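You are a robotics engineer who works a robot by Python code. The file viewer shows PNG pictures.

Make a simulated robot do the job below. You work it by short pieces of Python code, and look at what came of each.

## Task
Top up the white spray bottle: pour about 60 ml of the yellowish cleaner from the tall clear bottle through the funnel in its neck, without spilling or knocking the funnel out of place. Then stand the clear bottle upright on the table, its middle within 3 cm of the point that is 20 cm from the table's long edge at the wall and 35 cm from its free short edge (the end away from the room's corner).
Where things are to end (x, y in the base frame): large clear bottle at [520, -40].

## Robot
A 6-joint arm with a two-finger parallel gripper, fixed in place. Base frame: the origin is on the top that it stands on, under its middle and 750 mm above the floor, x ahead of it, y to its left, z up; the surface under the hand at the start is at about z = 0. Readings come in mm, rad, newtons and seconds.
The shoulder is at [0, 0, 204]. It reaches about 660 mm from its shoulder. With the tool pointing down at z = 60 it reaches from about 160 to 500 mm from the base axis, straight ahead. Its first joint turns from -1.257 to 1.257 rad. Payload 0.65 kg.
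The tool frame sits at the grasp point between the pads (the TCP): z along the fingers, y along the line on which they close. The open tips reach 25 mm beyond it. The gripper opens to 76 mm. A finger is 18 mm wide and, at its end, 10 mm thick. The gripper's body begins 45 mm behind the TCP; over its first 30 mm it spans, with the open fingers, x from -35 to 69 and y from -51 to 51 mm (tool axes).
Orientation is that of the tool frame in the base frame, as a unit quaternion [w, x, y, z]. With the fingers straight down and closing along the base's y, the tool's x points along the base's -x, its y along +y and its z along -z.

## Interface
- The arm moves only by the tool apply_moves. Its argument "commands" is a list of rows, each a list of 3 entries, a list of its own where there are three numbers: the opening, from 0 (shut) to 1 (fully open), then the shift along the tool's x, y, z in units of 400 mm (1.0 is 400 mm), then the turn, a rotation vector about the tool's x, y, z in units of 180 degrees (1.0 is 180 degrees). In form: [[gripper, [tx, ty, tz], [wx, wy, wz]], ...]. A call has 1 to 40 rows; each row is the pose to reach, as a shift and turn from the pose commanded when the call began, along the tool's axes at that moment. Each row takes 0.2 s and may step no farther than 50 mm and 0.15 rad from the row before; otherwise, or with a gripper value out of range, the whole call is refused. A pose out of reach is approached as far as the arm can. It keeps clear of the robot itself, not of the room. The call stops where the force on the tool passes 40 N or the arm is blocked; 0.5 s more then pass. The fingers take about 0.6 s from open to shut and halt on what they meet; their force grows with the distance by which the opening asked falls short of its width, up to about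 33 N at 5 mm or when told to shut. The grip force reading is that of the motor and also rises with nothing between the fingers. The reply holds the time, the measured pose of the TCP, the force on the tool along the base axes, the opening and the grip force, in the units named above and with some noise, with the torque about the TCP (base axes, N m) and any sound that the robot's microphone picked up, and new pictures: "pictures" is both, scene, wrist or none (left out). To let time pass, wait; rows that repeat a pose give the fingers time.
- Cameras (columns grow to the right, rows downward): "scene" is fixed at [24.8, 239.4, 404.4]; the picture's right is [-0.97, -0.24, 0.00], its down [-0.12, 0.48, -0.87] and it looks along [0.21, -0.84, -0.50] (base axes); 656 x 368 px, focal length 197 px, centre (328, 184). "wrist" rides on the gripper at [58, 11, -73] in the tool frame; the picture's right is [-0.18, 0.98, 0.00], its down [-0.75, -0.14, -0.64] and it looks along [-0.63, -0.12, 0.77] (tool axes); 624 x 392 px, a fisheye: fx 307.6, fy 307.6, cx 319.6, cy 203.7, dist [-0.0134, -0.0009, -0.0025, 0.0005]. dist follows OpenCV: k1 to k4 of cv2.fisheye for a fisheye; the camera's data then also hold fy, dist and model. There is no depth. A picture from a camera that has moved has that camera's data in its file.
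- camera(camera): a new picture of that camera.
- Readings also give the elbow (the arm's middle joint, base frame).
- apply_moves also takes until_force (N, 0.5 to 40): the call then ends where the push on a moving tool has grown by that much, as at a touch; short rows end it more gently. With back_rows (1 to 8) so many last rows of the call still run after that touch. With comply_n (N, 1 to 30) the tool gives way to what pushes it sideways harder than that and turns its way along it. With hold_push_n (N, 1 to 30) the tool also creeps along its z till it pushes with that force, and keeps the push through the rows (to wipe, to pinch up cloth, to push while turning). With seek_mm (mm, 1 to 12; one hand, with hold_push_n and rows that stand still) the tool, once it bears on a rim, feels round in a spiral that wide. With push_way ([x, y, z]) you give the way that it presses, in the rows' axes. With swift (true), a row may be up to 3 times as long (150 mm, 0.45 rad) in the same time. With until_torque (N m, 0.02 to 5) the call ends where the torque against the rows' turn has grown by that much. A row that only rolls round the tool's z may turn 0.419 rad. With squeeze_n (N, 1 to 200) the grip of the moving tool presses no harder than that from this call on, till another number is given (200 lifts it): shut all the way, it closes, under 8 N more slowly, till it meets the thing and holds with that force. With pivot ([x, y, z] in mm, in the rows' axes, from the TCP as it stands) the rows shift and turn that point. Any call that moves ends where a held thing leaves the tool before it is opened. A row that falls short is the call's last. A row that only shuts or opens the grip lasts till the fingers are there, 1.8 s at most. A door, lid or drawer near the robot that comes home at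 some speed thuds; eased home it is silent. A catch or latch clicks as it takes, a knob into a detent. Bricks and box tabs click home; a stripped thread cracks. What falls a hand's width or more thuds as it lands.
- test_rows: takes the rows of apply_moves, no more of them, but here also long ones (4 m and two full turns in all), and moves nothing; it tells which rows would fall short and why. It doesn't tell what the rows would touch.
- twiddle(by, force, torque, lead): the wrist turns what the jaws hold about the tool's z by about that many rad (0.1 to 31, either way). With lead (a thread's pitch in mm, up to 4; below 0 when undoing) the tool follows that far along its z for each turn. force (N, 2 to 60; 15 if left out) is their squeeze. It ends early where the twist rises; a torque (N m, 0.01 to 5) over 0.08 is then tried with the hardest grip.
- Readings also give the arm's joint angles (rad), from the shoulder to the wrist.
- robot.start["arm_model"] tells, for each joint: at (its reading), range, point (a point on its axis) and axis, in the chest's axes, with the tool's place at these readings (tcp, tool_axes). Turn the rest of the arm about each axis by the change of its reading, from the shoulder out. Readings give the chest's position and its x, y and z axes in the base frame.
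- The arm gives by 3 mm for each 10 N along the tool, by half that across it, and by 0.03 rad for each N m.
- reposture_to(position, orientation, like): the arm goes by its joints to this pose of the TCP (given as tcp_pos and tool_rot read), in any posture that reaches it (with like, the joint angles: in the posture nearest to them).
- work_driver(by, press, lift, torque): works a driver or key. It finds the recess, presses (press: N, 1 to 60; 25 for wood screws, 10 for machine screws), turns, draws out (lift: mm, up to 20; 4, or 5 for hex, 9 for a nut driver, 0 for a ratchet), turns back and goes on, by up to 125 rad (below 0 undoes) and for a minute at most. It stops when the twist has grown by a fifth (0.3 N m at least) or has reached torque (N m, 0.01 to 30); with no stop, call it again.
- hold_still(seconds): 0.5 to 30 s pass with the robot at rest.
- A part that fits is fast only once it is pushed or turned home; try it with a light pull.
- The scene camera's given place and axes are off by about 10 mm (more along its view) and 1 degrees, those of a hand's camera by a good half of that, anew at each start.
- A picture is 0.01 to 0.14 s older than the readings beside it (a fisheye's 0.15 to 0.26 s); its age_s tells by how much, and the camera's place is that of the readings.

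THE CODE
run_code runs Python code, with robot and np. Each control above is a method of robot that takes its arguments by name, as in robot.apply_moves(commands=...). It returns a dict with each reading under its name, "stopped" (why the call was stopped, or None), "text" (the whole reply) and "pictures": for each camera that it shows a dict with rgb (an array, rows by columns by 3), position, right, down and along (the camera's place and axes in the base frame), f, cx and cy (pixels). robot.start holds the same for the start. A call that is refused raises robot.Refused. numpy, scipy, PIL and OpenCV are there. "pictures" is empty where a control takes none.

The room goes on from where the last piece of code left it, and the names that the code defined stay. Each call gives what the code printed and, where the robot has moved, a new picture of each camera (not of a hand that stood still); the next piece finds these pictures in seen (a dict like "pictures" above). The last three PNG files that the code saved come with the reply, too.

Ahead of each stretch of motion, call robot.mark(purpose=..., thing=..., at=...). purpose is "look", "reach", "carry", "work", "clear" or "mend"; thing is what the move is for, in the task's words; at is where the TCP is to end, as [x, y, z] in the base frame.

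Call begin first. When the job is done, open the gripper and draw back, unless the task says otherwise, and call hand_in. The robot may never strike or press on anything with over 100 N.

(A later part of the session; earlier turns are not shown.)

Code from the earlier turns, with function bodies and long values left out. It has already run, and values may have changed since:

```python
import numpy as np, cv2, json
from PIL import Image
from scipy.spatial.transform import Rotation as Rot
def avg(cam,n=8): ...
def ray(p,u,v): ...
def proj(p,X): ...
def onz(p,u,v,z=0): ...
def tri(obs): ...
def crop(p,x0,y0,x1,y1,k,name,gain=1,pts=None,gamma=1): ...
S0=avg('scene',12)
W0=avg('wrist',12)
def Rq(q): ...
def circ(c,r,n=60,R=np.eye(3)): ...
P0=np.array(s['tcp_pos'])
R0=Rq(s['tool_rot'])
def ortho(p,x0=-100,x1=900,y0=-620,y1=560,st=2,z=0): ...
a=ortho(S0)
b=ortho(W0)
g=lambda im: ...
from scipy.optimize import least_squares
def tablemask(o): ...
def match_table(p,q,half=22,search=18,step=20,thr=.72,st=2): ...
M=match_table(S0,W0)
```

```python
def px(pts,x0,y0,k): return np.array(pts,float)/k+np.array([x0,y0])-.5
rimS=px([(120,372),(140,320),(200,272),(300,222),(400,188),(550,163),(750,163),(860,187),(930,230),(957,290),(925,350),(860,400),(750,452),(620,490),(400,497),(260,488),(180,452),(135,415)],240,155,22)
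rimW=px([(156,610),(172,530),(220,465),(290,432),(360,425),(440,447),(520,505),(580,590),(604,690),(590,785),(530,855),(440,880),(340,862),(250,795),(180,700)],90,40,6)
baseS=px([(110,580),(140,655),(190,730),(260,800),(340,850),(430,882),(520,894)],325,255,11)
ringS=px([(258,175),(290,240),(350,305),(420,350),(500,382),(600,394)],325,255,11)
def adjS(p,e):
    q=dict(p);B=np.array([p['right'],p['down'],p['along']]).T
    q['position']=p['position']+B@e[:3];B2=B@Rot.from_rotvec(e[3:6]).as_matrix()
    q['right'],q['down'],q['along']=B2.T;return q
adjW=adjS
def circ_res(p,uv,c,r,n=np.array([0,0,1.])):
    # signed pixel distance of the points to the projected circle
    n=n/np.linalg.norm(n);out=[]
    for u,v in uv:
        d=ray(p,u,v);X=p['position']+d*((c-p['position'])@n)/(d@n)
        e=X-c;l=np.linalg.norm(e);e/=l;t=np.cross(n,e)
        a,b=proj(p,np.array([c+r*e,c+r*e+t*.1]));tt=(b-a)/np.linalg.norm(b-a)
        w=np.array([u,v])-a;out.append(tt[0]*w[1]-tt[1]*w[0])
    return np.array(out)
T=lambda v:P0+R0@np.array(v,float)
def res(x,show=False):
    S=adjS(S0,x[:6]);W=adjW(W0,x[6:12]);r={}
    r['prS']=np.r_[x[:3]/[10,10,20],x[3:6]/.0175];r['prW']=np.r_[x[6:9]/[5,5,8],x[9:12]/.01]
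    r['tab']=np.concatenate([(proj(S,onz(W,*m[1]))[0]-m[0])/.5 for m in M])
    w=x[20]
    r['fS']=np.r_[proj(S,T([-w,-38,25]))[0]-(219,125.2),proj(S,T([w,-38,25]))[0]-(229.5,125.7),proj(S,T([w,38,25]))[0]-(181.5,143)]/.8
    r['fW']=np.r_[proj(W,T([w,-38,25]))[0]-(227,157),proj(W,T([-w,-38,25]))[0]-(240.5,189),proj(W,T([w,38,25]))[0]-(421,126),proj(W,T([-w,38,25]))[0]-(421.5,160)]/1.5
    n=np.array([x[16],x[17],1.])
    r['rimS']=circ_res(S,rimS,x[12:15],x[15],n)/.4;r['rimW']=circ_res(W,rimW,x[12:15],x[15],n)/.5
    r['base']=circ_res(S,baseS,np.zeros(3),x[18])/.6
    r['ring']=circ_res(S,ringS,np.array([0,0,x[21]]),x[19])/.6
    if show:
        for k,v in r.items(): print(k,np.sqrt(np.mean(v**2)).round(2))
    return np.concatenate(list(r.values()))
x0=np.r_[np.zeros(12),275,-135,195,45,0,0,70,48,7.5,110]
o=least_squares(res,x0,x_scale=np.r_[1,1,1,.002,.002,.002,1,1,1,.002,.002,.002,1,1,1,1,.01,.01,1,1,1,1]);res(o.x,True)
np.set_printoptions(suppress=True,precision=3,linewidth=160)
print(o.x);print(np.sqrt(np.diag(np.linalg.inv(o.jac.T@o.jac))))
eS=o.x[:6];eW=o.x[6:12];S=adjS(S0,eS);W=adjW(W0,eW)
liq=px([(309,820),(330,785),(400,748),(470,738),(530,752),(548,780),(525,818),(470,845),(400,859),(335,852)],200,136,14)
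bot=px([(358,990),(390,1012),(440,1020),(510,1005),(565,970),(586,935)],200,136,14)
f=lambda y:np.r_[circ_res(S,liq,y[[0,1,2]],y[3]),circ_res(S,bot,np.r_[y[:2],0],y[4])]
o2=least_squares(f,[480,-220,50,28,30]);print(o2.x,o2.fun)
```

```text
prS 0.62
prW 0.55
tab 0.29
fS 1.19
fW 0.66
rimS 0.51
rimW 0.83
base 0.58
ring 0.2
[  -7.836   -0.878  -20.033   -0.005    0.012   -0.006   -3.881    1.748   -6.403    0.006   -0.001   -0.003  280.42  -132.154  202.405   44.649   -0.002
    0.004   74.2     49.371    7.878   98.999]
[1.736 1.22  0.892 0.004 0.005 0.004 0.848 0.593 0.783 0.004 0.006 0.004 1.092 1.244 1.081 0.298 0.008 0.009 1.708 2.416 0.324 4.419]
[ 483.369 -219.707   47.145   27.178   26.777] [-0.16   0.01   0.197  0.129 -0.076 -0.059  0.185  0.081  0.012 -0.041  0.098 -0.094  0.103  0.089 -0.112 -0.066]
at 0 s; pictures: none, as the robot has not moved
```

```python
Bc=np.array([483.4,-219.7,0]);Fc=np.array([280.4,-132.2,202.4])
def axis_rz(p,u,v,c):
    d=ray(p,u,v);t=((c-p['position'])[:2]@d[:2])/(d[:2]@d[:2]);X=p['position']+t*d
    return np.array([np.cross(d[:2]/np.linalg.norm(d[:2]),(X-c)[:2]),X[2]])
for uv in px([(112,130),(140,210),(155,255),(143,310),(180,430),(230,600),(280,760),(330,930),(355,105),(388,200),(432,270),(450,360),(490,500),(540,720),(585,900)],200,136,14):
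    print(uv.round(1),axis_rz(S,*uv,Bc).round(1))
print('spray')
for uv in px([(670,600),(675,730),(620,780),(582,880),(635,1035),(800,590),(835,710),(920,750),(968,840),(955,970)],195,130,10):
    print(uv.round(1),axis_rz(S,*uv,Fc).round(1))
print('tube bend',tri([(S,246.5,186.7),(W,169,202)]))
print('cap',onz(S,261,195,15),onz(W,161,167,15))
print('head',tri([(S,273,183),(W,140,194)]))
print('edges',onz(S,117,201),onz(S,30,366),onz(S,290,164),onz(W,595,15),onz(W,333,279),onz(W,77,203))
```

```text
[207.5 144.8] [ 23.5 220.6]
[209.5 150.5] [ 22.9 202.8]
[210.6 153.7] [ 22.6 192.6]
[209.7 157.6] [ 27.9 181.1]
[212.4 166.2] [ 27.9 152.7]
[215.9 178.4] [ 28.5 110.2]
[219.5 189.8] [28.4 67.2]
[223.1 201.9] [29.  18.4]
[224.9 143. ] [-22.6 218.7]
[227.2 149.8] [-24.2 196.8]
[230.4 154.8] [-29.4 179.5]
[231.6 161.2] [-28.5 157.7]
[234.5 171.2] [-29.4 121.8]
[238.1 186.9] [-28.2  61.7]
[241.3 199.8] [-28.1   8. ]
spray
[261.5 189.5] [ 15.1 146.1]
[262.  202.5] [ 19.9 106.5]
[256.5 207.5] [35.9 95.1]
[252.7 217.5] [50.5 66.9]
[258. 233.] [46.1  8.1]
[274.5 188.5] [-17.2 143. ]
[278.  200.5] [-21.8 103.9]
[286.5 204.5] [-43.1  87.6]
[291.3 213.5] [-53.6  54.8]
[290.  226.5] [-45.9   6.1]
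tube bend (array([ 459.706, -279.304,   39.496]), [np.float64(1.2560289838636636), np.float64(1.2560289838637275)])
cap [ 403.845 -274.49    15.   ] [ 395.425 -276.171   15.   ]
head (array([ 434.559, -381.876,    0.292]), [np.float64(19.282949772611573), np.float64(19.282949772611623)])
edges [ 893.213 -131.379    0.   ] [516.506 244.337  -0.   ] [ 423.996 -587.419    0.   ] [200.111 557.598   0.   ] [787.518 -19.483   0.   ] [ 437.21  -593.394    0.   ]
at 0 s; pictures: none, as the robot has not moved
```

```python
from scipy.spatial.transform import Slerp
D=np.radians
Rz=lambda a:Rot.from_rotvec([0,0,a]).as_matrix();Ry=lambda a:Rot.from_rotvec([0,a,0]).as_matrix();Rx=lambda a:Rot.from_rotvec([a,0,0]).as_matrix()
def toolR(yaw,pitch): return Rz(D(yaw))@Ry(D(90+pitch))
def ik(P,R):
    w=P-166*R[:,2];az=np.arctan2(w[1],w[0]);r=np.hypot(*w[:2])-100;z=w[2]-203.5
    d=np.hypot(r,z);h=np.arccos(min(d/400,1));e=np.arctan2(r,z);q2=e-h;q4=e+h
    L=Rz(-az)@R;t=L[:,2];q6=np.arccos(t[0]);q5=np.arctan2(t[1],-t[2])
    K=(Rx(q5)@Ry(q6+np.pi/2)).T@L;q7=np.arctan2(K[1,0],K[0,0])
    u=np.array([np.cos(az),np.sin(az),0]);sh=np.array([0,0,203.5])
    el=sh+200*(np.sin(q2)*u+[0,0,np.cos(q2)]);t3=w-100*u
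    return np.array([-az,q2,q4,q5,q6,q7]),[sh,el,t3,w],d
print(ik(P0,R0)[0])
def boxpts(x,y,z,n=5):
    return np.array([[a,b,c] for a in np.linspace(*x,n) for b in np.linspace(*y,n) for c in np.linspace(*z,n)])
def handpts(gap=76):
    g=gap/2
    return np.vstack([boxpts((-11,11),(g,g+14),(-45,25)),boxpts((-11,11),(-g-14,-g),(-45,25)),boxpts((-35,69),(-53,53),(-75,-45),7),boxpts((-38,85),(-45,45),(-110,-75)),boxpts((-38,38),(-38,38),(-190,-110))])
def d_cyl(X,c,r,z0,z1):
    dr=np.hypot(*(X[:,:2]-c[:2]).T)-r;dz=np.maximum(X[:,2]-z1,z0-X[:,2])
    return np.where((dr>0)&(dz>0),np.hypot(dr,dz),np.maximum(dr,dz)).min()
def d_fun(X): return min(d_cyl(X,Fc,47,175,204),d_cyl(X,Fc,53,0,100),d_cyl(X,Fc,30,100,175))
def armpts(P,R):
    j=ik(P,R)[1];return np.vstack([np.linspace(j[i],j[i+1],15) for i in range(3)])
class St: pass
st=St();st.P=P0.copy();st.R=toolR(0,90)
def rows_for(poses,g):
    gs=np.broadcast_to(g,len(poses))
    return [[float(gg),(st.R.T@(P-st.P)/400).tolist(),(Rot.from_matrix(st.R.T@R).as_rotvec()/np.pi).tolist()] for (P,R),gg in zip(poses,gs)]
def steps(poses):
    pp=[(st.P,st.R)]+list(poses)
    return np.array([[np.linalg.norm(b[0]-a[0]),Rot.from_matrix(a[1].T@b[1]).magnitude()] for a,b in zip(pp,pp[1:])])
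def go(poses,g,**kw):
    r=robot.apply_moves(commands=rows_for(poses,g),**kw)
    st.P,st.R=poses[-1][0].copy(),poses[-1][1].copy()
    print(r['text']);print('stopped:',r['stopped'],'| err',(np.array(r['tcp_pos'])-st.P).round(1),np.degrees(Rot.from_matrix(Rq(r['tool_rot'])@st.R.T).as_rotvec()).round(2))
    return r
Rg=toolR(-80,17);G=np.r_[Bc[:2],145.]-4*Rg[:,2]
Pre=G-75*Rg[:,2]
sl=Slerp([0,1],Rot.from_matrix([st.R,Rg]))
w0=st.P-166*st.R[:,2];w1=Pre-166*Rg[:,2]
def appr(t):
    R=sl(t).as_matrix();c=w1-45*Rg[:,2]+[0,0,25];w=(1-t)**2*w0+2*t*(1-t)*(.45*w0+.55*c)+t*t*w1
    return w+166*R[:,2],R
def camof(P,R):
    Bt=R0.T@np.array([W['right'],W['down'],W['along']]).T;pt=R0.T@(W['position']-P0)
    q=dict(W);q['position']=P+R@pt;q['right'],q['down'],q['along']=(R@Bt).T;return q
for P,R in [appr(t) for t in np.linspace(0,1,11)]+[(G,Rg)]:
    q,j,d=ik(P,R);H=handpts()@R.T+P
    print(P.round(),q.round(2),round(d),'hand-fun',round(d_fun(H)),'arm-fun',round(d_fun(armpts(P,R))),'hand-bottle',round(d_cyl(H,Bc,29,0,221)),proj(camof(P,R),[Bc,Bc+[0,0,220]]).round().ravel())
print(robot.test_rows(commands=rows_for([appr(t) for t in np.linspace(.1,1,10)]+[(G,Rg)],1))['text'])
```

```text
[-0.207 -0.025  0.853 -0.     1.569  0.205]
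[241.  50. 369.] [-0.21 -0.02  0.85 -0.    1.57  0.21] 362 hand-fun 165 arm-fun 263 hand-bottle 314 [207. 195. 170. 288.]
[279.  35. 340.] [-0.19 -0.03  1.04 -0.11  1.49  0.31] 344 hand-fun 133 arm-fun 263 hand-bottle 271 [233. 164. 194. 269.]
[314.  17. 313.] [-0.17 -0.    1.22 -0.23  1.42  0.43] 328 hand-fun 103 arm-fun 263 hand-bottle 230 [256. 133. 217. 250.]
[346.  -3. 289.] [-0.16  0.06  1.38 -0.36  1.37  0.55] 316 hand-fun 80 arm-fun 263 hand-bottle 193 [276. 100. 237. 233.]
[375. -24. 268.] [-0.14  0.14  1.53 -0.49  1.32  0.69] 307 hand-fun 64 arm-fun 240 hand-bottle 158 [293.  66. 255. 218.]
[400. -46. 249.] [-0.12  0.24  1.67 -0.63  1.3   0.83] 303 hand-fun 58 arm-fun 210 hand-bottle 128 [305.  32. 271. 207.]
[422. -68. 231.] [-0.1   0.37  1.79 -0.76  1.29  0.97] 303 hand-fun 58 arm-fun 182 hand-bottle 101 [313.  -2. 285. 199.]
[439. -89. 215.] [-0.08  0.5   1.9  -0.9   1.3   1.11] 307 hand-fun 56 arm-fun 155 hand-bottle 78 [315. -35. 299. 197.]
[ 453. -110.  199.] [-0.06  0.66  1.98 -1.03  1.33  1.26] 315 hand-fun 64 arm-fun 132 hand-bottle 59 [311. -65. 312. 202.]
[ 463. -128.  184.] [-0.04  0.82  2.04 -1.16  1.37  1.39] 327 hand-fun 75 arm-fun 115 hand-bottle 43 [299. -92. 327. 213.]
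[ 470. -145.  168.] [-0.02  0.99  2.07 -1.27  1.43  1.53] 343 hand-fun 81 arm-fun 101 hand-bottle 33 [ 281. -111.  345.  229.]
[ 483. -216.  146.] [ 0.13  1.14  2.05 -1.26  1.28  1.48] 359 hand-fun 81 arm-fun 52 hand-bottle 8 [ 259. -160.  353.  342.]
every row is in reach
at 0 s; pictures: scene, wrist
```

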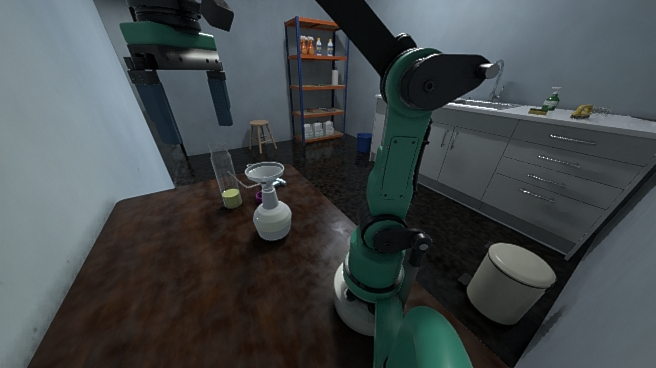

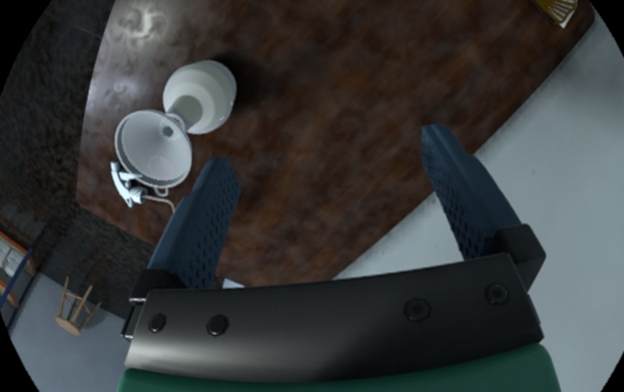

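```python
def pourR(maz,tilt,beta,Rg_=None):
    # tool rotation with the bottle tipped by 'tilt' toward azimuth maz; beta: how far the hand looks down when tipped
    Ru=toolR(maz+90-beta,17)
    return Rot.from_rotvec(D(tilt)*np.array([-np.sin(D(maz)),np.cos(D(maz)),0])).as_matrix()@Ru
aT=Rg.T@np.array([0,0,1.]);mouthT=Rg.T@(Bc+[0,0,220]-G)
def pourpose(maz,tilt,beta,back=13,zl=224):
    R=pourR(maz,tilt,beta);m=np.array([np.cos(D(maz)),np.sin(D(maz)),0])
    dn=m*np.cos(D(tilt))-np.array([0,0,1.])*np.sin(D(tilt))
    lip=np.r_[Fc[:2],zl]-back*m
    return lip-23*dn-R@mouthT,R
def los(X):
    a=S['position'];d=Fc+[0,0,12]-a;d/=np.linalg.norm(d);return np.linalg.norm(np.cross(X-a,d),axis=1).min()
for maz in(-135,-150,-165,-180,-195):
    for beta in(10,25,40,55):
        P,R=pourpose(maz,90,beta);q,j,d=ik(P,R);H=handpts(57)@R.T+P
        print(maz,beta,P.round(),j[3].round(),q.round(2),'hand-fun',round(d_fun(H)),'arm-fun',round(d_fun(armpts(P,R))),'los',round(los(armpts(P,R))),round(los(H)))
```

```text
-135 10 [339. -68. 248.] [194.   8. 275.] [-0.04 -0.35  2.19 -1.25  0.55  2.91] hand-fun 14 arm-fun 138 los 10 5
-135 25 [339. -68. 249.] [203.  -1. 316.] [ 0.   -0.44  1.92 -0.78  0.61  2.59] hand-fun 24 arm-fun 153 los 30 5
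-135 40 [340. -69. 249.] [219. -17. 351.] [ 0.08 -0.39  1.76 -0.39  0.73  2.32] hand-fun 35 arm-fun 169 los 68 10
-135 55 [340. -69. 250.] [242. -39. 380.] [ 0.16 -0.28  1.65 -0.11  0.91  2.14] hand-fun 38 arm-fun 184 los 100 21
-150 10 [354. -86. 248.] [234.  26. 275.] [-0.11 -0.1   2.26 -1.35  0.87  3.05] hand-fun 14 arm-fun 138 los 16 9
-150 25 [354. -86. 249.] [240.  15. 316.] [-0.06 -0.21  2.   -1.01  0.86  2.89] hand-fun 24 arm-fun 153 los 25 5
-150 40 [354. -86. 249.] [251.  -5. 351.] [ 0.02 -0.22  1.81 -0.66  0.89  2.7 ] hand-fun 35 arm-fun 169 los 63 28
-150 55 [355. -87. 250.] [267. -32. 380.] [ 0.12 -0.15  1.68 -0.32  0.97  2.5 ] hand-fun 38 arm-fun 184 los 97 41
-165 10 [ 363. -106.  248.] [276.  32. 275.] [-0.12  0.12  2.26 -1.39  1.13  3.11] hand-fun 14 arm-fun 137 los 16 48
-165 25 [ 363. -106.  249.] [279.  20. 316.] [-0.07  0.    2.03 -1.1   1.1   3.05] hand-fun 24 arm-fun 153 los 24 49
-165 40 [ 364. -107.  249.] [285.  -2. 351.] [ 0.01 -0.04  1.83 -0.8   1.07  2.95] hand-fun 35 arm-fun 169 los 62 52
-165 55 [ 364. -108.  250.] [293. -32. 380.] [ 0.11 -0.02  1.69 -0.48  1.08  2.8 ] hand-fun 38 arm-fun 184 los 97 58
-180 10 [ 367. -128.  248.] [319.  28. 275.] [-0.09  0.3   2.21 -1.4   1.36 -3.13] hand-fun 14 arm-fun 130 los 9 57
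-180 25 [ 367. -129.  249.] [319.  15. 316.] [-0.05  0.19  2.01 -1.14  1.32 -3.12] hand-fun 24 arm-fun 149 los 38 60
-180 40 [ 367. -129.  249.] [319.  -8. 351.] [ 0.02  0.13  1.83 -0.87  1.26  3.13] hand-fun 35 arm-fun 167 los 71 64
-180 55 [ 367. -130.  250.] [319. -39. 380.] [ 0.12  0.11  1.68 -0.58  1.21  3.04] hand-fun 38 arm-fun 183 los 101 68
-195 10 [ 365. -151.  248.] [359.  13. 275.] [-0.03  0.47  2.13 -1.4   1.57 -3.09] hand-fun 14 arm-fun 119 los 28 48
-195 25 [ 365. -151.  249.] [356.   0. 316.] [-0.    0.36  1.96 -1.15  1.51 -3.03] hand-fun 24 arm-fun 141 los 52 54
-195 40 [ 365. -152.  249.] [350. -22. 351.] [ 0.06  0.28  1.79 -0.9   1.43 -3.01] hand-fun 35 arm-fun 162 los 79 60
-195 55 [ 365. -153.  250.] [342. -52. 380.] [ 0.15  0.23  1.66 -0.64  1.34 -3.05] hand-fun 38 arm-fun 181 los 104 66
at 0 s; pictures: none, as the robot has not moved
```

```python
def ease(n,a=.25):
    # trapezoid speed profile, n samples ending at 1
    t=np.linspace(0,1,2001);v=np.minimum(1,np.minimum(t,1-t)/a+.08);c=np.cumsum(v);c=(c-c[0])/(c[-1]-c[0])
    return np.interp(np.arange(1,n+1)/n,t,c)
t1=.42
poses=[appr(t) for t in t1*ease(8)]
print(steps(poses).max(0))
robot.mark(purpose="reach",thing="tall clear bottle",at=G.round().tolist())
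r1=go(poses,1.0)
S1=avg('scene',8);W1=avg('wrist',8)
print(ik(np.array(r1['tcp_pos']),Rq(r1['tool_rot']))[0])
crop(W1,180,0,400,280,4,'a.png',gamma=.75)
```

```text
[32.463  0.121]
clock: 2.0
tcp_pos: [379.2, -28.8, 265.3]
tool_rot: [0.217, 0.246, 0.928, -0.178]
force: [0.0, 0.4, 0.1]
moment: [0.02, 0.0, -0.02]
finger_gap: 75.9
finger_force: 0.1
joint angles: [-0.134, 0.154, 0.0, 1.557, -0.515, 1.314, 0.719]
elbow: [26.0, 4.2, 402.0]
joints allow a turn about the tool's z of: [2.269, -3.665]
chest position: [0.4, -0.4, 202.9]
chest axes: [[1.0, 0.0, 0.0], [0.0, 1.0, 0.0], [0.0, 0.0, 1.0]]
stopped: None | err [-1.  -0.1  1.4] [ 0.26 -0.32 -0.13]
[-0.133  0.15   1.551 -0.513  1.314  0.719]
at 2 s; pictures: scene, wrist, a.png
```

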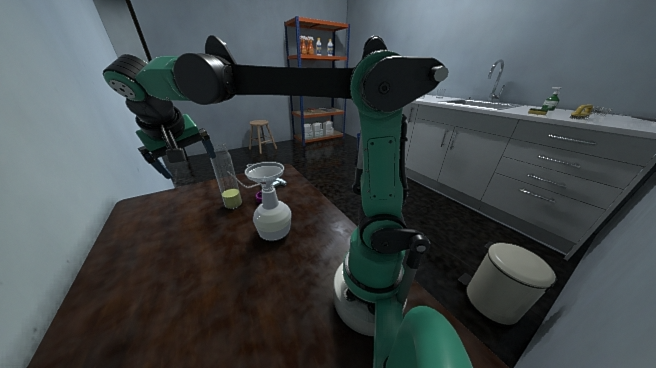

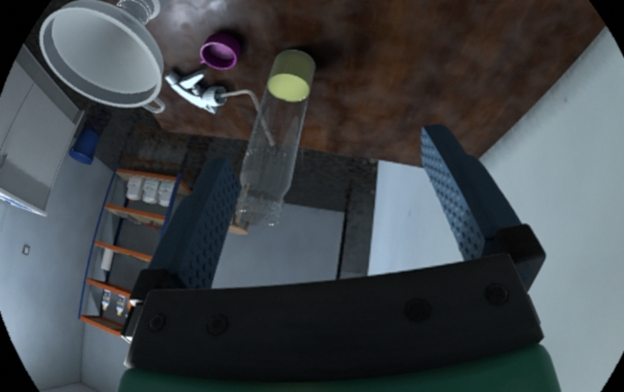

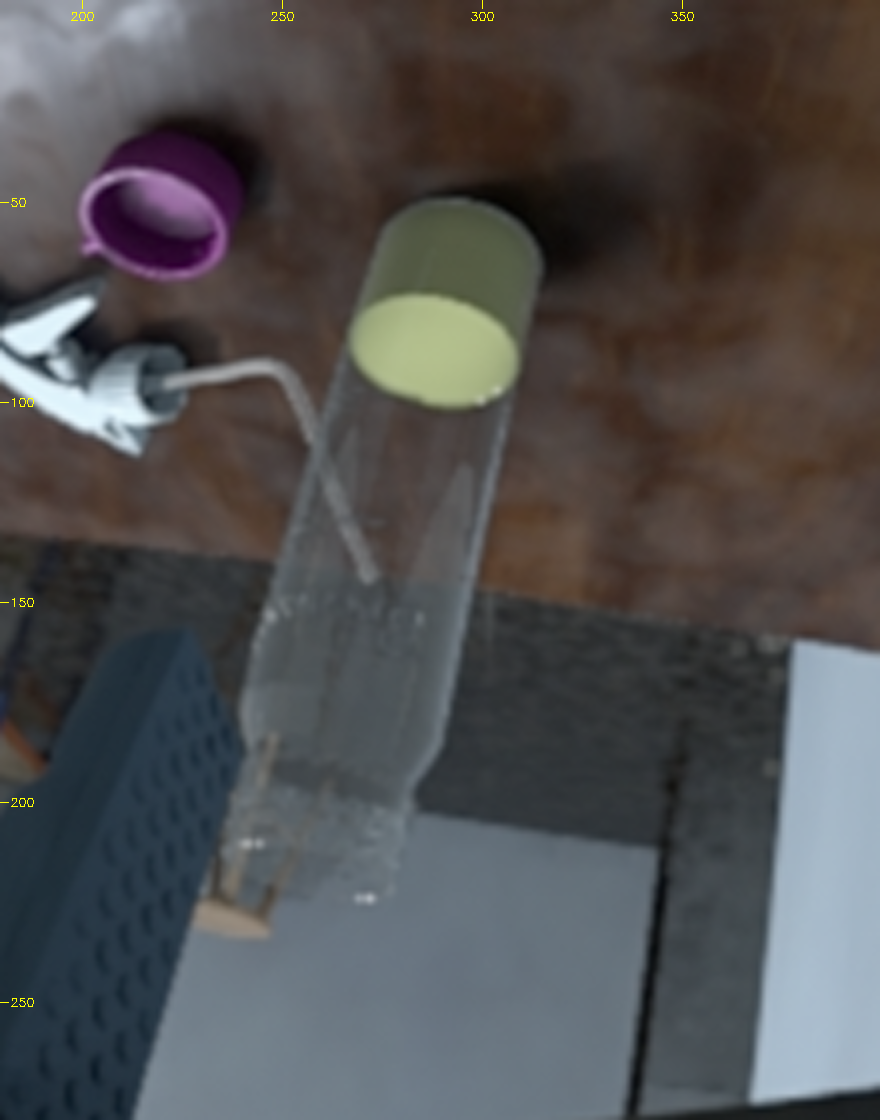

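```python
Wa=adjW(W1,eW)
print('tip',tri([(S,227.5,171),(Wa,272,144)]));print('bend',tri([(S,246.5,186.7),(Wa,249,91.5),(W,169,202)]))
print(W1['position'],camof(np.array(r1['tcp_pos']),Rq(r1['tool_rot']))['position'],Wa['position'])
crop(W1,255,40,325,112,14,'a.png',gamma=.75,pts=None)
crop(W1,25,0,180,125,7,'b.png',gamma=.9)
crop(W1,220,160,310,240,12,'c.png',gain=1.7,gamma=1.2)
M1=match_table(S0|{k:S[k] for k in('position','right','down','along')},Wa,half=16,search=8,step=16)
print(len(M1))
for m in M1[::4]: print(m[2][:2],(m[3]-m[2])[:2].round(1),round(float(m[4]),2))
```

```text
tip (array([ 510.278, -264.511,  107.261]), [np.float64(2.8335084468766216), np.float64(2.8335084468766216)])
bend (array([ 461.68 , -281.679,   39.418]), [np.float64(1.8270318976063948), np.float64(3.4251887507162104), np.float64(2.4434569276725346)])
[317.6  34.6 294.8] [311.086  36.243 298.847] [311.237  35.856 298.93 ]
54
[754. -66.] [14.1 -8.3] 0.91
[690.  -2.] [13.3 -9.6] 0.97
[ 690. -194.] [ 11.9 -12.2] 0.98
[658.  -2.] [11.4 -8.8] 0.98
[ 658. -130.] [ 10.8 -10.2] 0.97
[ 658. -258.] [ 10.4 -13.6] 0.98
[626. -34.] [10.  -8.6] 0.98
[ 626. -162.] [ 10.5 -10.1] 0.98
[594.  62.] [10.7 -7.2] 0.99
[594. -66.] [ 9.9 -9.1] 0.99
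[ 594. -194.] [  8.7 -10.4] 0.98
[562. -66.] [ 8.5 -8.1] 0.97
[530. -34.] [ 9.2 -8.2] 0.98
[498. -98.] [ 7.4 -7.8] 0.94
at 2 s; pictures: a.png, b.png, c.png
```

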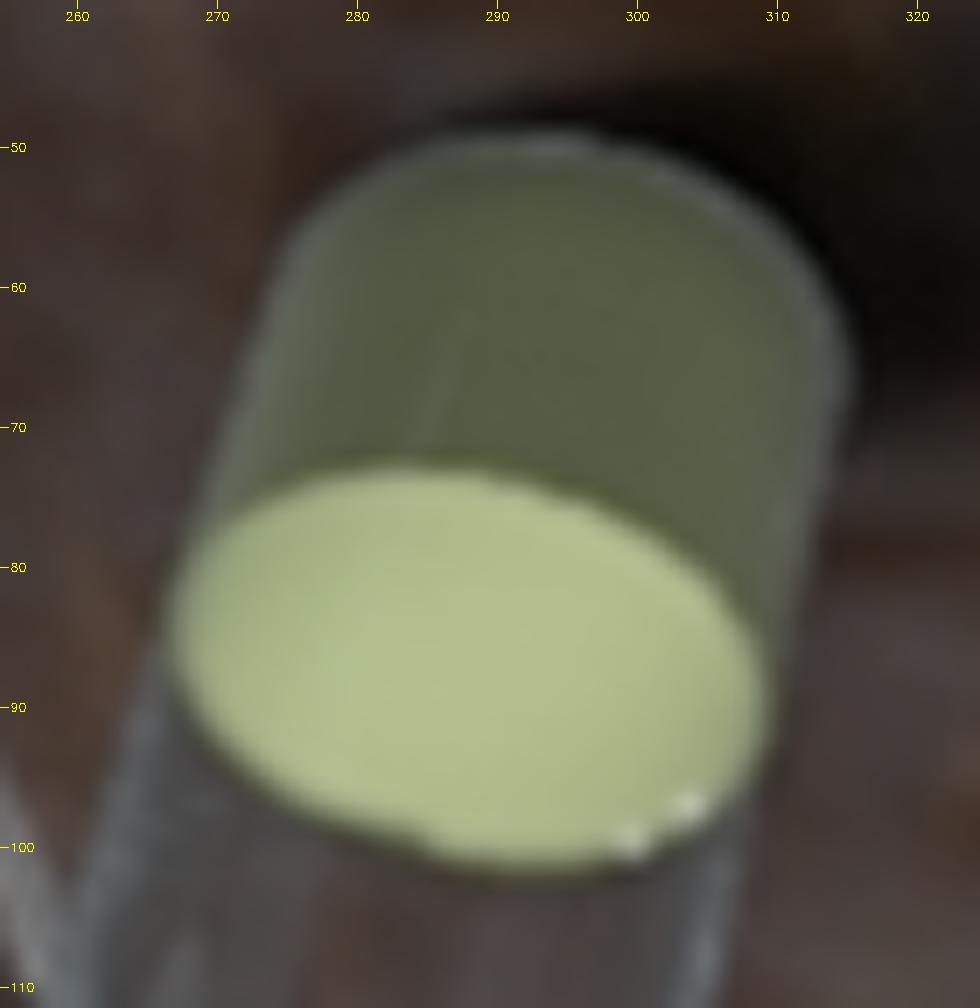

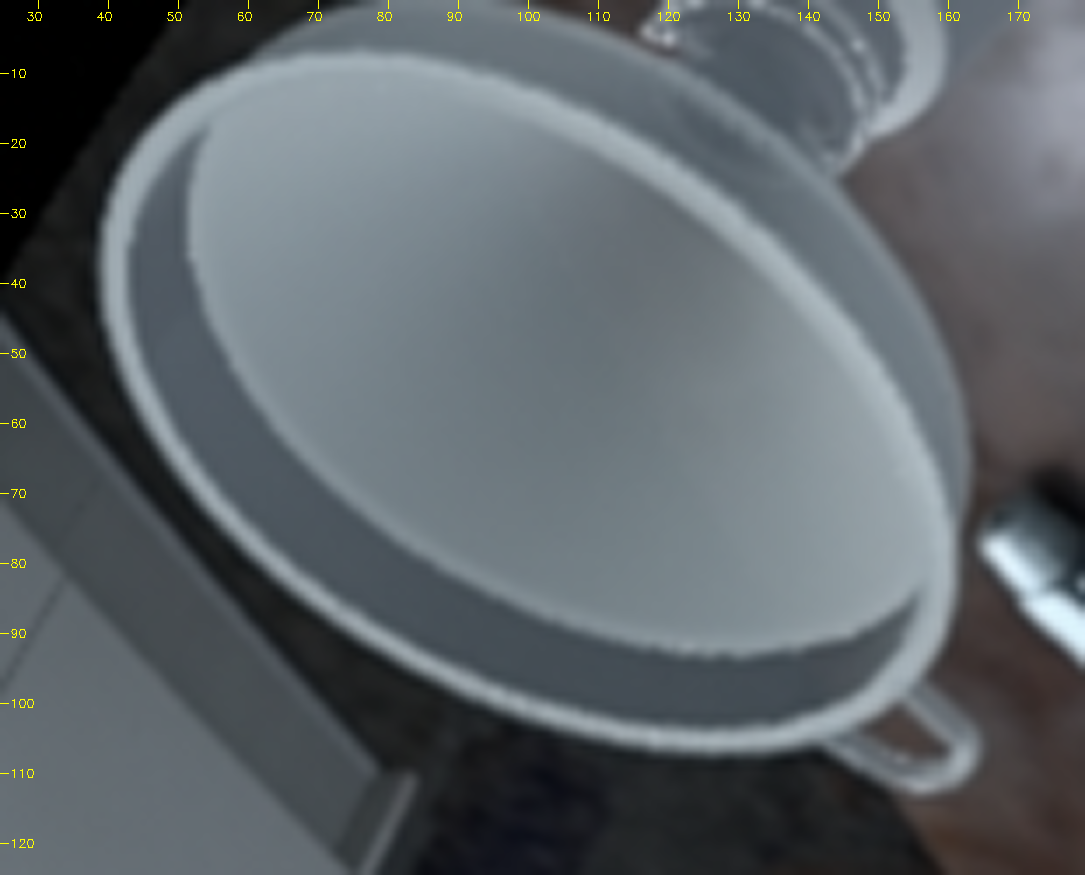

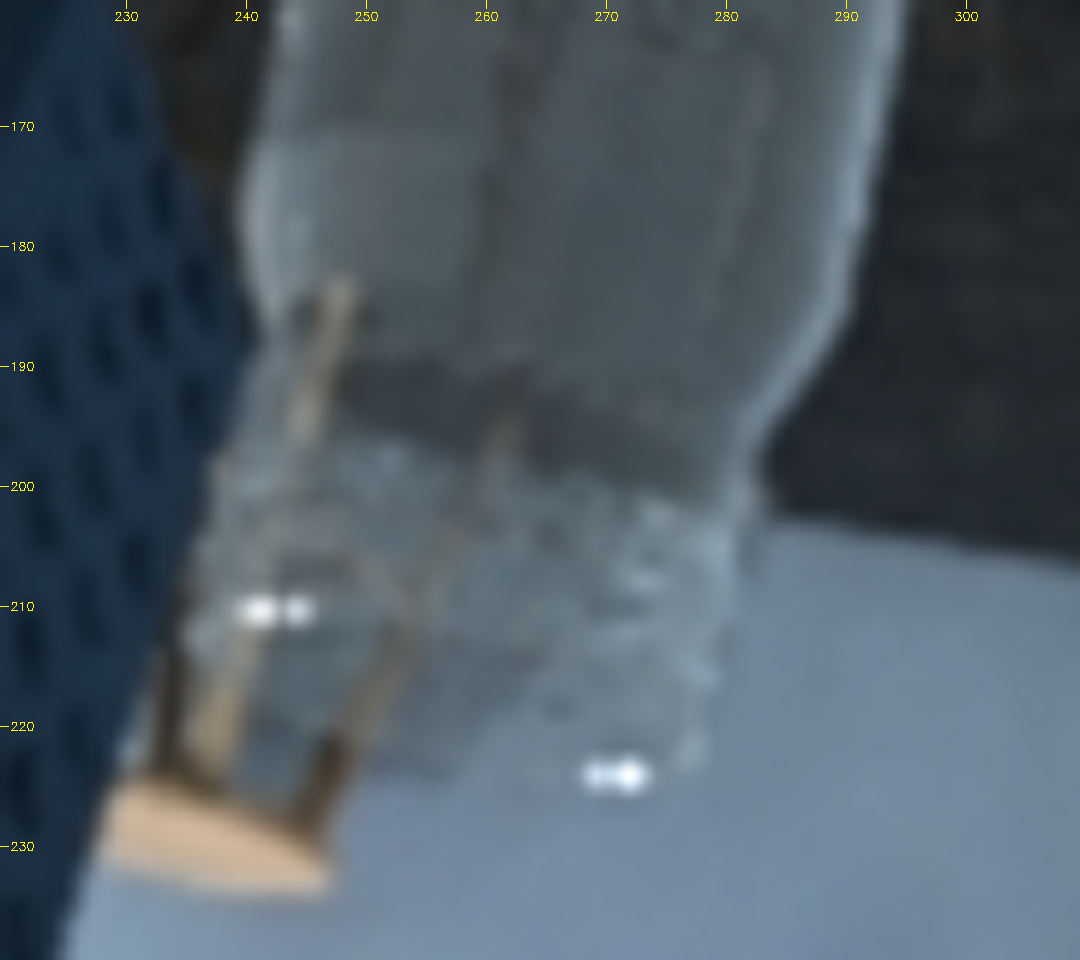

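```python
def edge_pts(p,c,r,chan,n=40,w=2.5,sign=-1,arc=None):
    # subpixel edge points near the projected circle, found along the outward normal
    from scipy.ndimage import map_coordinates
    uv=proj(p,circ(c,r,n));cen=uv.mean(0);out=[]
    for i in range(n):
        t=uv[(i+1)%n]-uv[i-1];nn=np.array([t[1],-t[0]]);nn/=np.linalg.norm(nn)
        if nn@(uv[i]-cen)<0: nn=-nn
        ss=np.arange(-w,w+.01,.1);q=uv[i]+ss[:,None]*nn
        v=map_coordinates(chan,[q[:,1],q[:,0]],order=3);g=np.maximum(sign*np.gradient(v),0)**2
        out.append(uv[i]+nn*(g@ss)/g.sum())
    return np.array(out)
liqW=px([(173,620),(200,550),(270,495),(400,467),(520,485),(640,538),(730,615),(765,700),(745,775),(660,845),(540,868),(430,853),(290,800),(200,705)],255,40,14)
botW=px([(285,245),(340,190),(420,145),(540,128),(660,153),(770,215),(835,290),(855,360)],255,40,14)
rimW1=px([(113,270),(130,175),(190,100),(280,66),(400,64),(550,112),(700,195),(830,320),(920,460),(945,570),(915,660),(840,722),(720,742),(560,718),(400,655),(260,560),(160,430)],25,0,7)
def res(x,show=False):
    S=adjS(S0,x[:6]);W=adjS(adjW(W0,x[6:12]),x[28:34]);Wa=adjS(adjW(W1,x[6:12]),x[34:40]);r={}
    r['prS']=np.r_[x[:3]/[10,10,20],x[3:6]/.0175];r['prW']=np.r_[x[6:9]/[5,5,8],x[9:12]/.01]
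    r['pose']=x[28:40]/np.tile([.6,.6,.6,.003,.003,.003],2)
    z=x[27];r['z']=np.array([z/1.])
    r['tab']=np.concatenate([(proj(S,onz(W,*m[1],z))[0]-m[0])/.4 for m in M])
    r['tab1']=np.concatenate([(proj(S,onz(Wa,*m[1],z))[0]-m[0])/.4 for m in M1])
    w=x[20];Wn=adjW(W0,x[6:12])
    r['fS']=np.r_[proj(S,T([-w,-38,25]))[0]-(219,125.2),proj(S,T([w,-38,25]))[0]-(229.5,125.7),proj(S,T([w,38,25]))[0]-(181.5,143)]/1.2
    r['fW']=np.r_[proj(Wn,T([w,-38,25]))[0]-(227,157),proj(Wn,T([-w,-38,25]))[0]-(240.5,189),proj(Wn,T([w,38,25]))[0]-(421,126),proj(Wn,T([-w,38,25]))[0]-(421.5,160)]/2
    n=np.array([x[16],x[17],1.])
    r['rimS']=circ_res(S,rimS,x[12:15],x[15],n)/.4;r['rimW']=circ_res(W,rimW,x[12:15],x[15],n)/.5;r['rimW1']=circ_res(Wa,rimW1,x[12:15],x[15],n)/.6
    r['base']=circ_res(S,baseS,np.zeros(3),x[18])/.6
    r['ring']=circ_res(S,ringS,np.array([0,0,x[21]]),x[19])/.6
    r['liqS']=circ_res(S,liq,x[22:25],x[25])/.4;r['liqW']=circ_res(Wa,liqW,x[22:25],x[25])/.4
    r['botW']=circ_res(Wa,botW,np.r_[x[22:24],z],x[26])/.5
    if show: print({k:float(np.sqrt(np.mean(v**2)).round(2)) for k,v in r.items()})
    return np.concatenate(list(r.values()))
x1=np.r_[o.x,483,-220,47,27,28.5,0,np.zeros(12)]
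o=least_squares(res,x1,x_scale='jac');res(o.x,True)
print(o.x);print(np.sqrt(np.diag(np.linalg.inv(o.jac.T@o.jac))))
```

```text
{'prS': 0.58, 'prW': 0.88, 'pose': 1.27, 'z': 0.82, 'tab': 0.35, 'tab1': 0.44, 'fS': 0.87, 'fW': 1.1, 'rimS': 0.6, 'rimW': 0.93, 'rimW1': 0.7, 'base': 0.5, 'ring': 0.1, 'liqS': 0.65, 'liqW': 0.63, 'botW': 0.56}
[  -6.851    0.032  -19.82    -0.002    0.013   -0.004   -3.934    3.283   -8.667    0.012    0.001   -0.009  282.592 -138.36   200.094   45.833    0.
   -0.002   73.267   48.115    8.092   98.02   484.776 -224.798   45.66    28.077   28.539   -0.815   -0.343    0.729    0.181   -0.005   -0.005    0.004
    0.065   -0.089   -0.853    0.005    0.004   -0.006]
[1.501 1.072 1.013 0.002 0.004 0.003 0.674 0.51  0.814 0.003 0.004 0.003 0.785 0.928 0.792 0.219 0.005 0.005 1.436 2.303 0.442 4.245 1.587 2.119 1.02  0.235
 0.553 0.857 0.548 0.494 0.536 0.002 0.002 0.002 0.545 0.467 0.549 0.002 0.002 0.002]
at 2 s; pictures: none, as the robot has not moved
```

```python
eS=o.x[:6];eW=o.x[6:12];S=adjS(S0,eS);W=adjW(W0,eW)
Bc=np.array([484.5,-223.5,0]);Fc=np.array([282,-137,200.7])
G=np.r_[Bc[:2],145.]-4*Rg[:,2];dPre=(G-75*Rg[:,2])-Pre
ts=t1+(1-t1)*ease(11)
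poses=[(appr(t)[0]+dPre*(t-t1)/(1-t1),appr(t)[1]) for t in ts]
print(steps(poses).max(0))
r2=go(poses,1.0)
S2=avg('scene',6);W2=avg('wrist',8)
Wb=adjW(W2,eW)
crop(W2,150,0,500,300,3,'a.png',gamma=.75,pts=[(np.vstack([circ(Bc+[0,0,z],r) for z,r in((120,28.8),(181,28.8),(195,23),(220,23))]),(255,0,0))] and None)
crop(Wb,150,0,500,300,3,'b.png',gamma=.75,pts=[(np.vstack([circ(Bc+[0,0,z],r) for z,r in((120,28.8),(181,28.8),(195,23),(220,23))]),(255,0,0))])
crop(S2,90,60,330,260,5,'c.png',gamma=.75)
```

```text
[23.538  0.121]
clock: 4.6
tcp_pos: [471.2, -149.6, 169.0]
tool_rot: [0.458, 0.517, 0.614, -0.382]
force: [0.4, 0.2, 0.2]
moment: [0.02, 0.0, 0.01]
finger_gap: 75.9
finger_force: 0.0
joint angles: [-0.016, 0.997, 0.0, 2.068, -1.272, 1.419, 1.527]
elbow: [166.8, 2.5, 313.5]
joints allow a turn about the tool's z of: [1.396, -4.538]
chest position: [0.4, -0.4, 202.9]
chest axes: [[1.0, 0.0, 0.0], [0.0, 1.0, 0.0], [0.0, 0.0, 1.0]]
stopped: None | err [-0.2 -0.5  0.9] [-0.18 -0.29 -0.01]
at 5 s; pictures: scene, wrist, a.png, b.png, c.png
```

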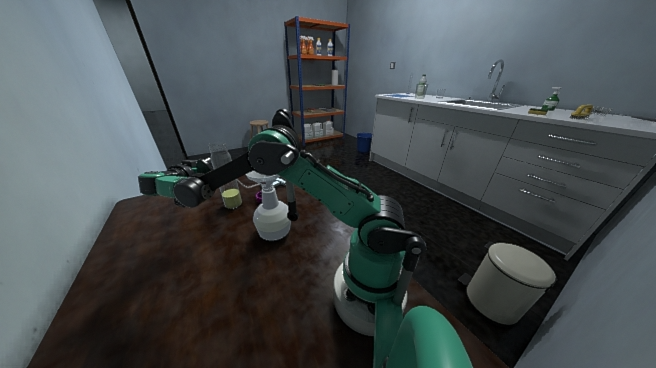

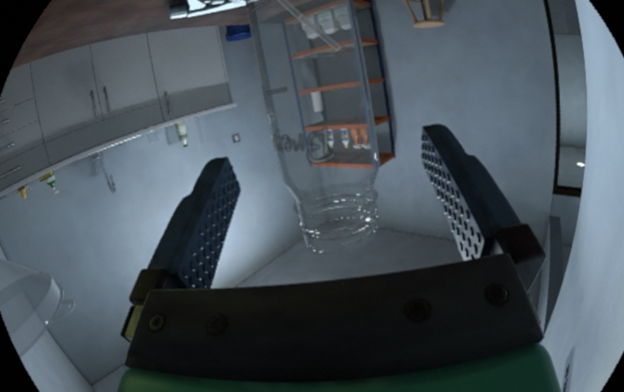

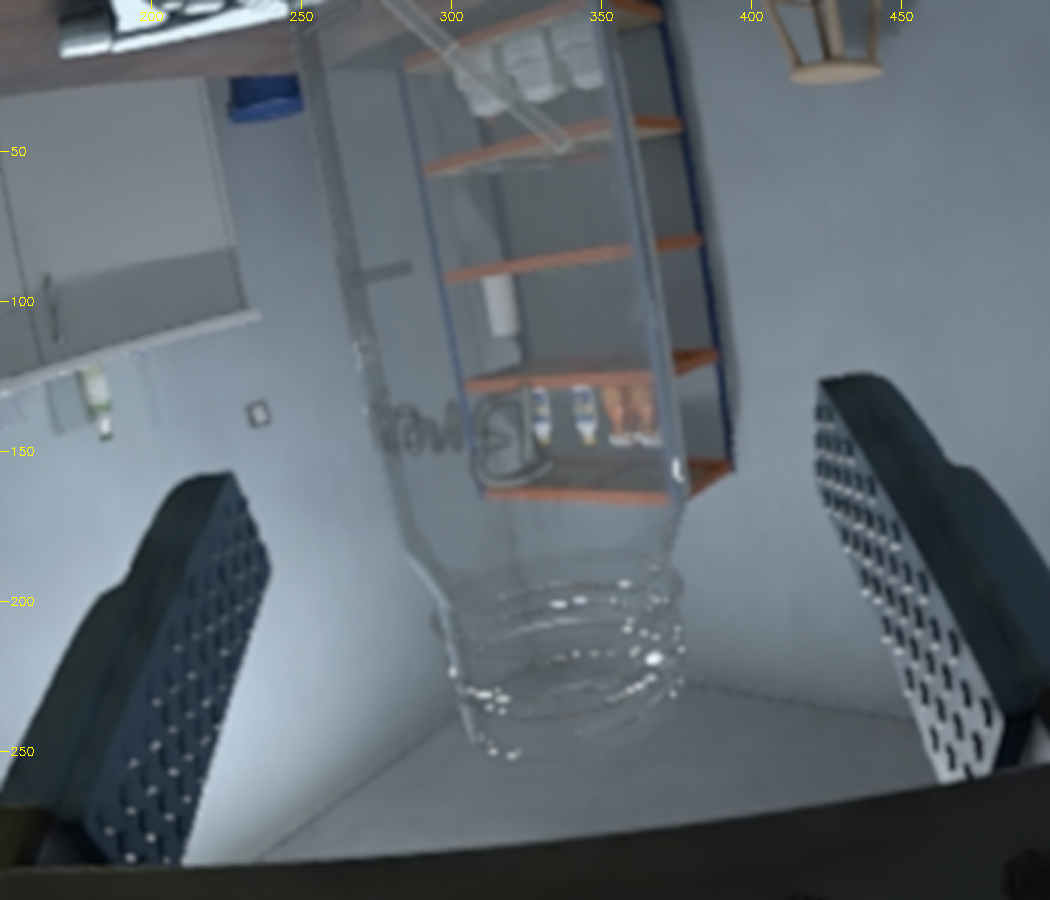

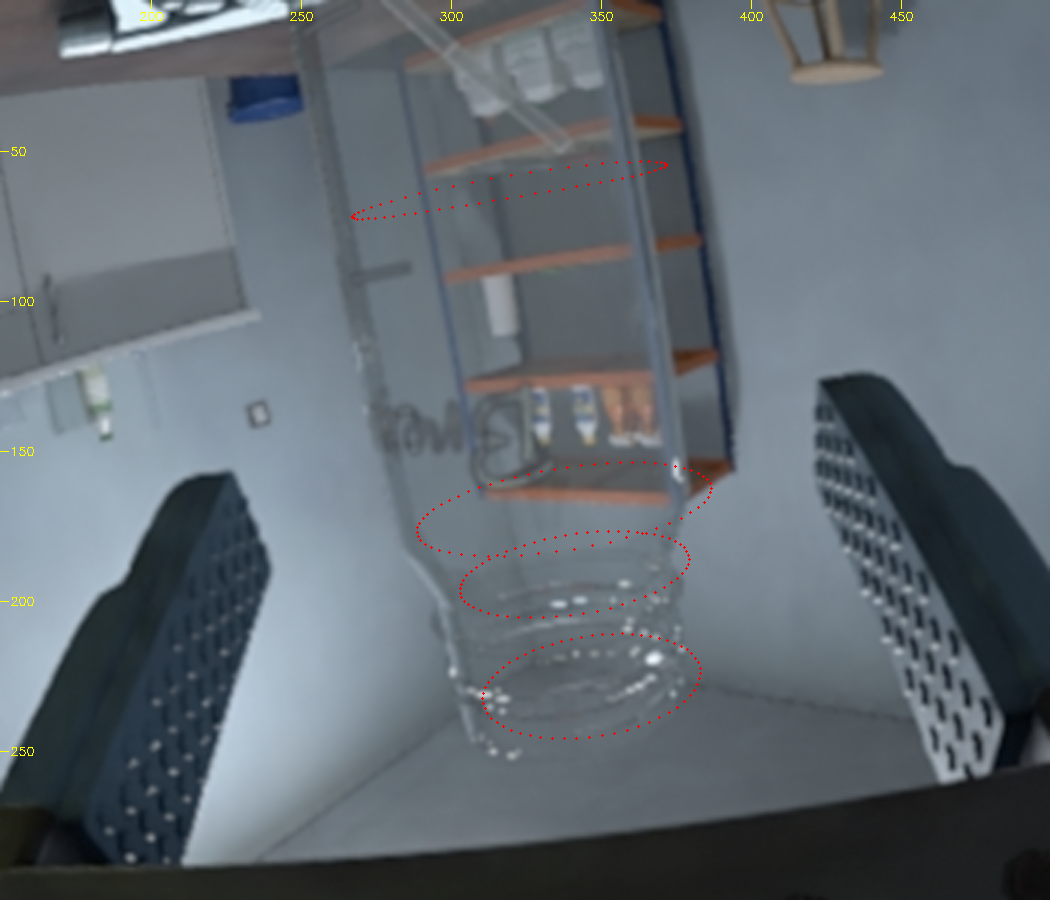

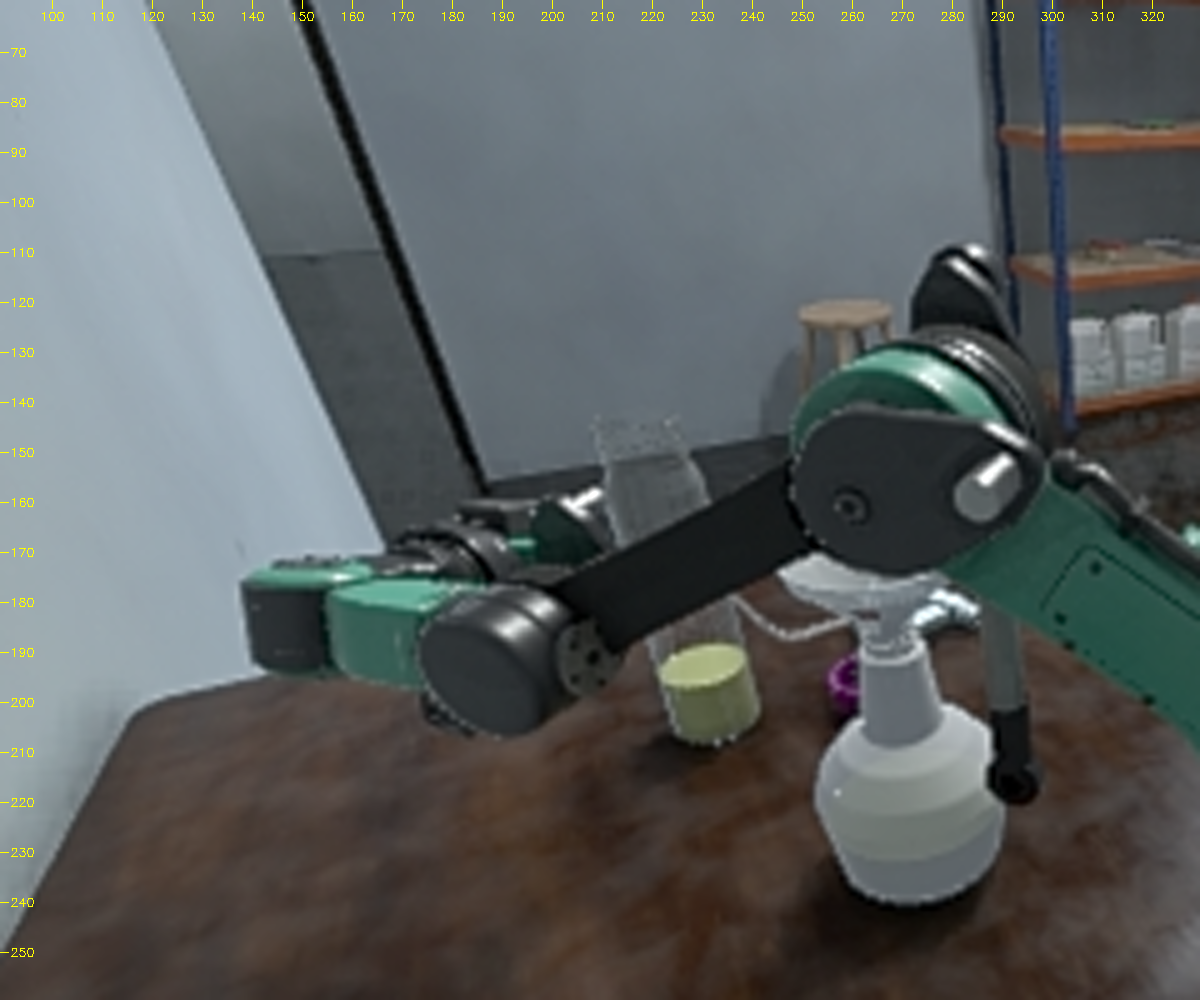

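```python
def axpts(r):
    q,j,d=ik(np.array(r['tcp_pos']),Rq(r['tool_rot']));az=-q[0];t=np.array([-np.sin(az),np.cos(az),0])
    out=[]
    for c in j[1:3]:
        out+= [(np.array([c+t*k for k in range(-60,61,10)]),(255,0,0)),(c[None],(0,255,255))]
    out.append((np.linspace(j[1],j[2],12),(255,255,0)));out.append((np.linspace(j[2],j[3],12),(255,255,0)))
    return out
crop(adjS(S1,eS),90,25,290,170,6,'a.png',gamma=.55,pts=axpts(r1))
crop(adjS(S2,eS),130,100,320,230,6,'b.png',gamma=.55,pts=axpts(r2))
crop(W2,265,130,395,265,8,'c.png',gain=1.55,gamma=1.6)
```

```text
at 5 s; pictures: a.png, b.png, c.png
```

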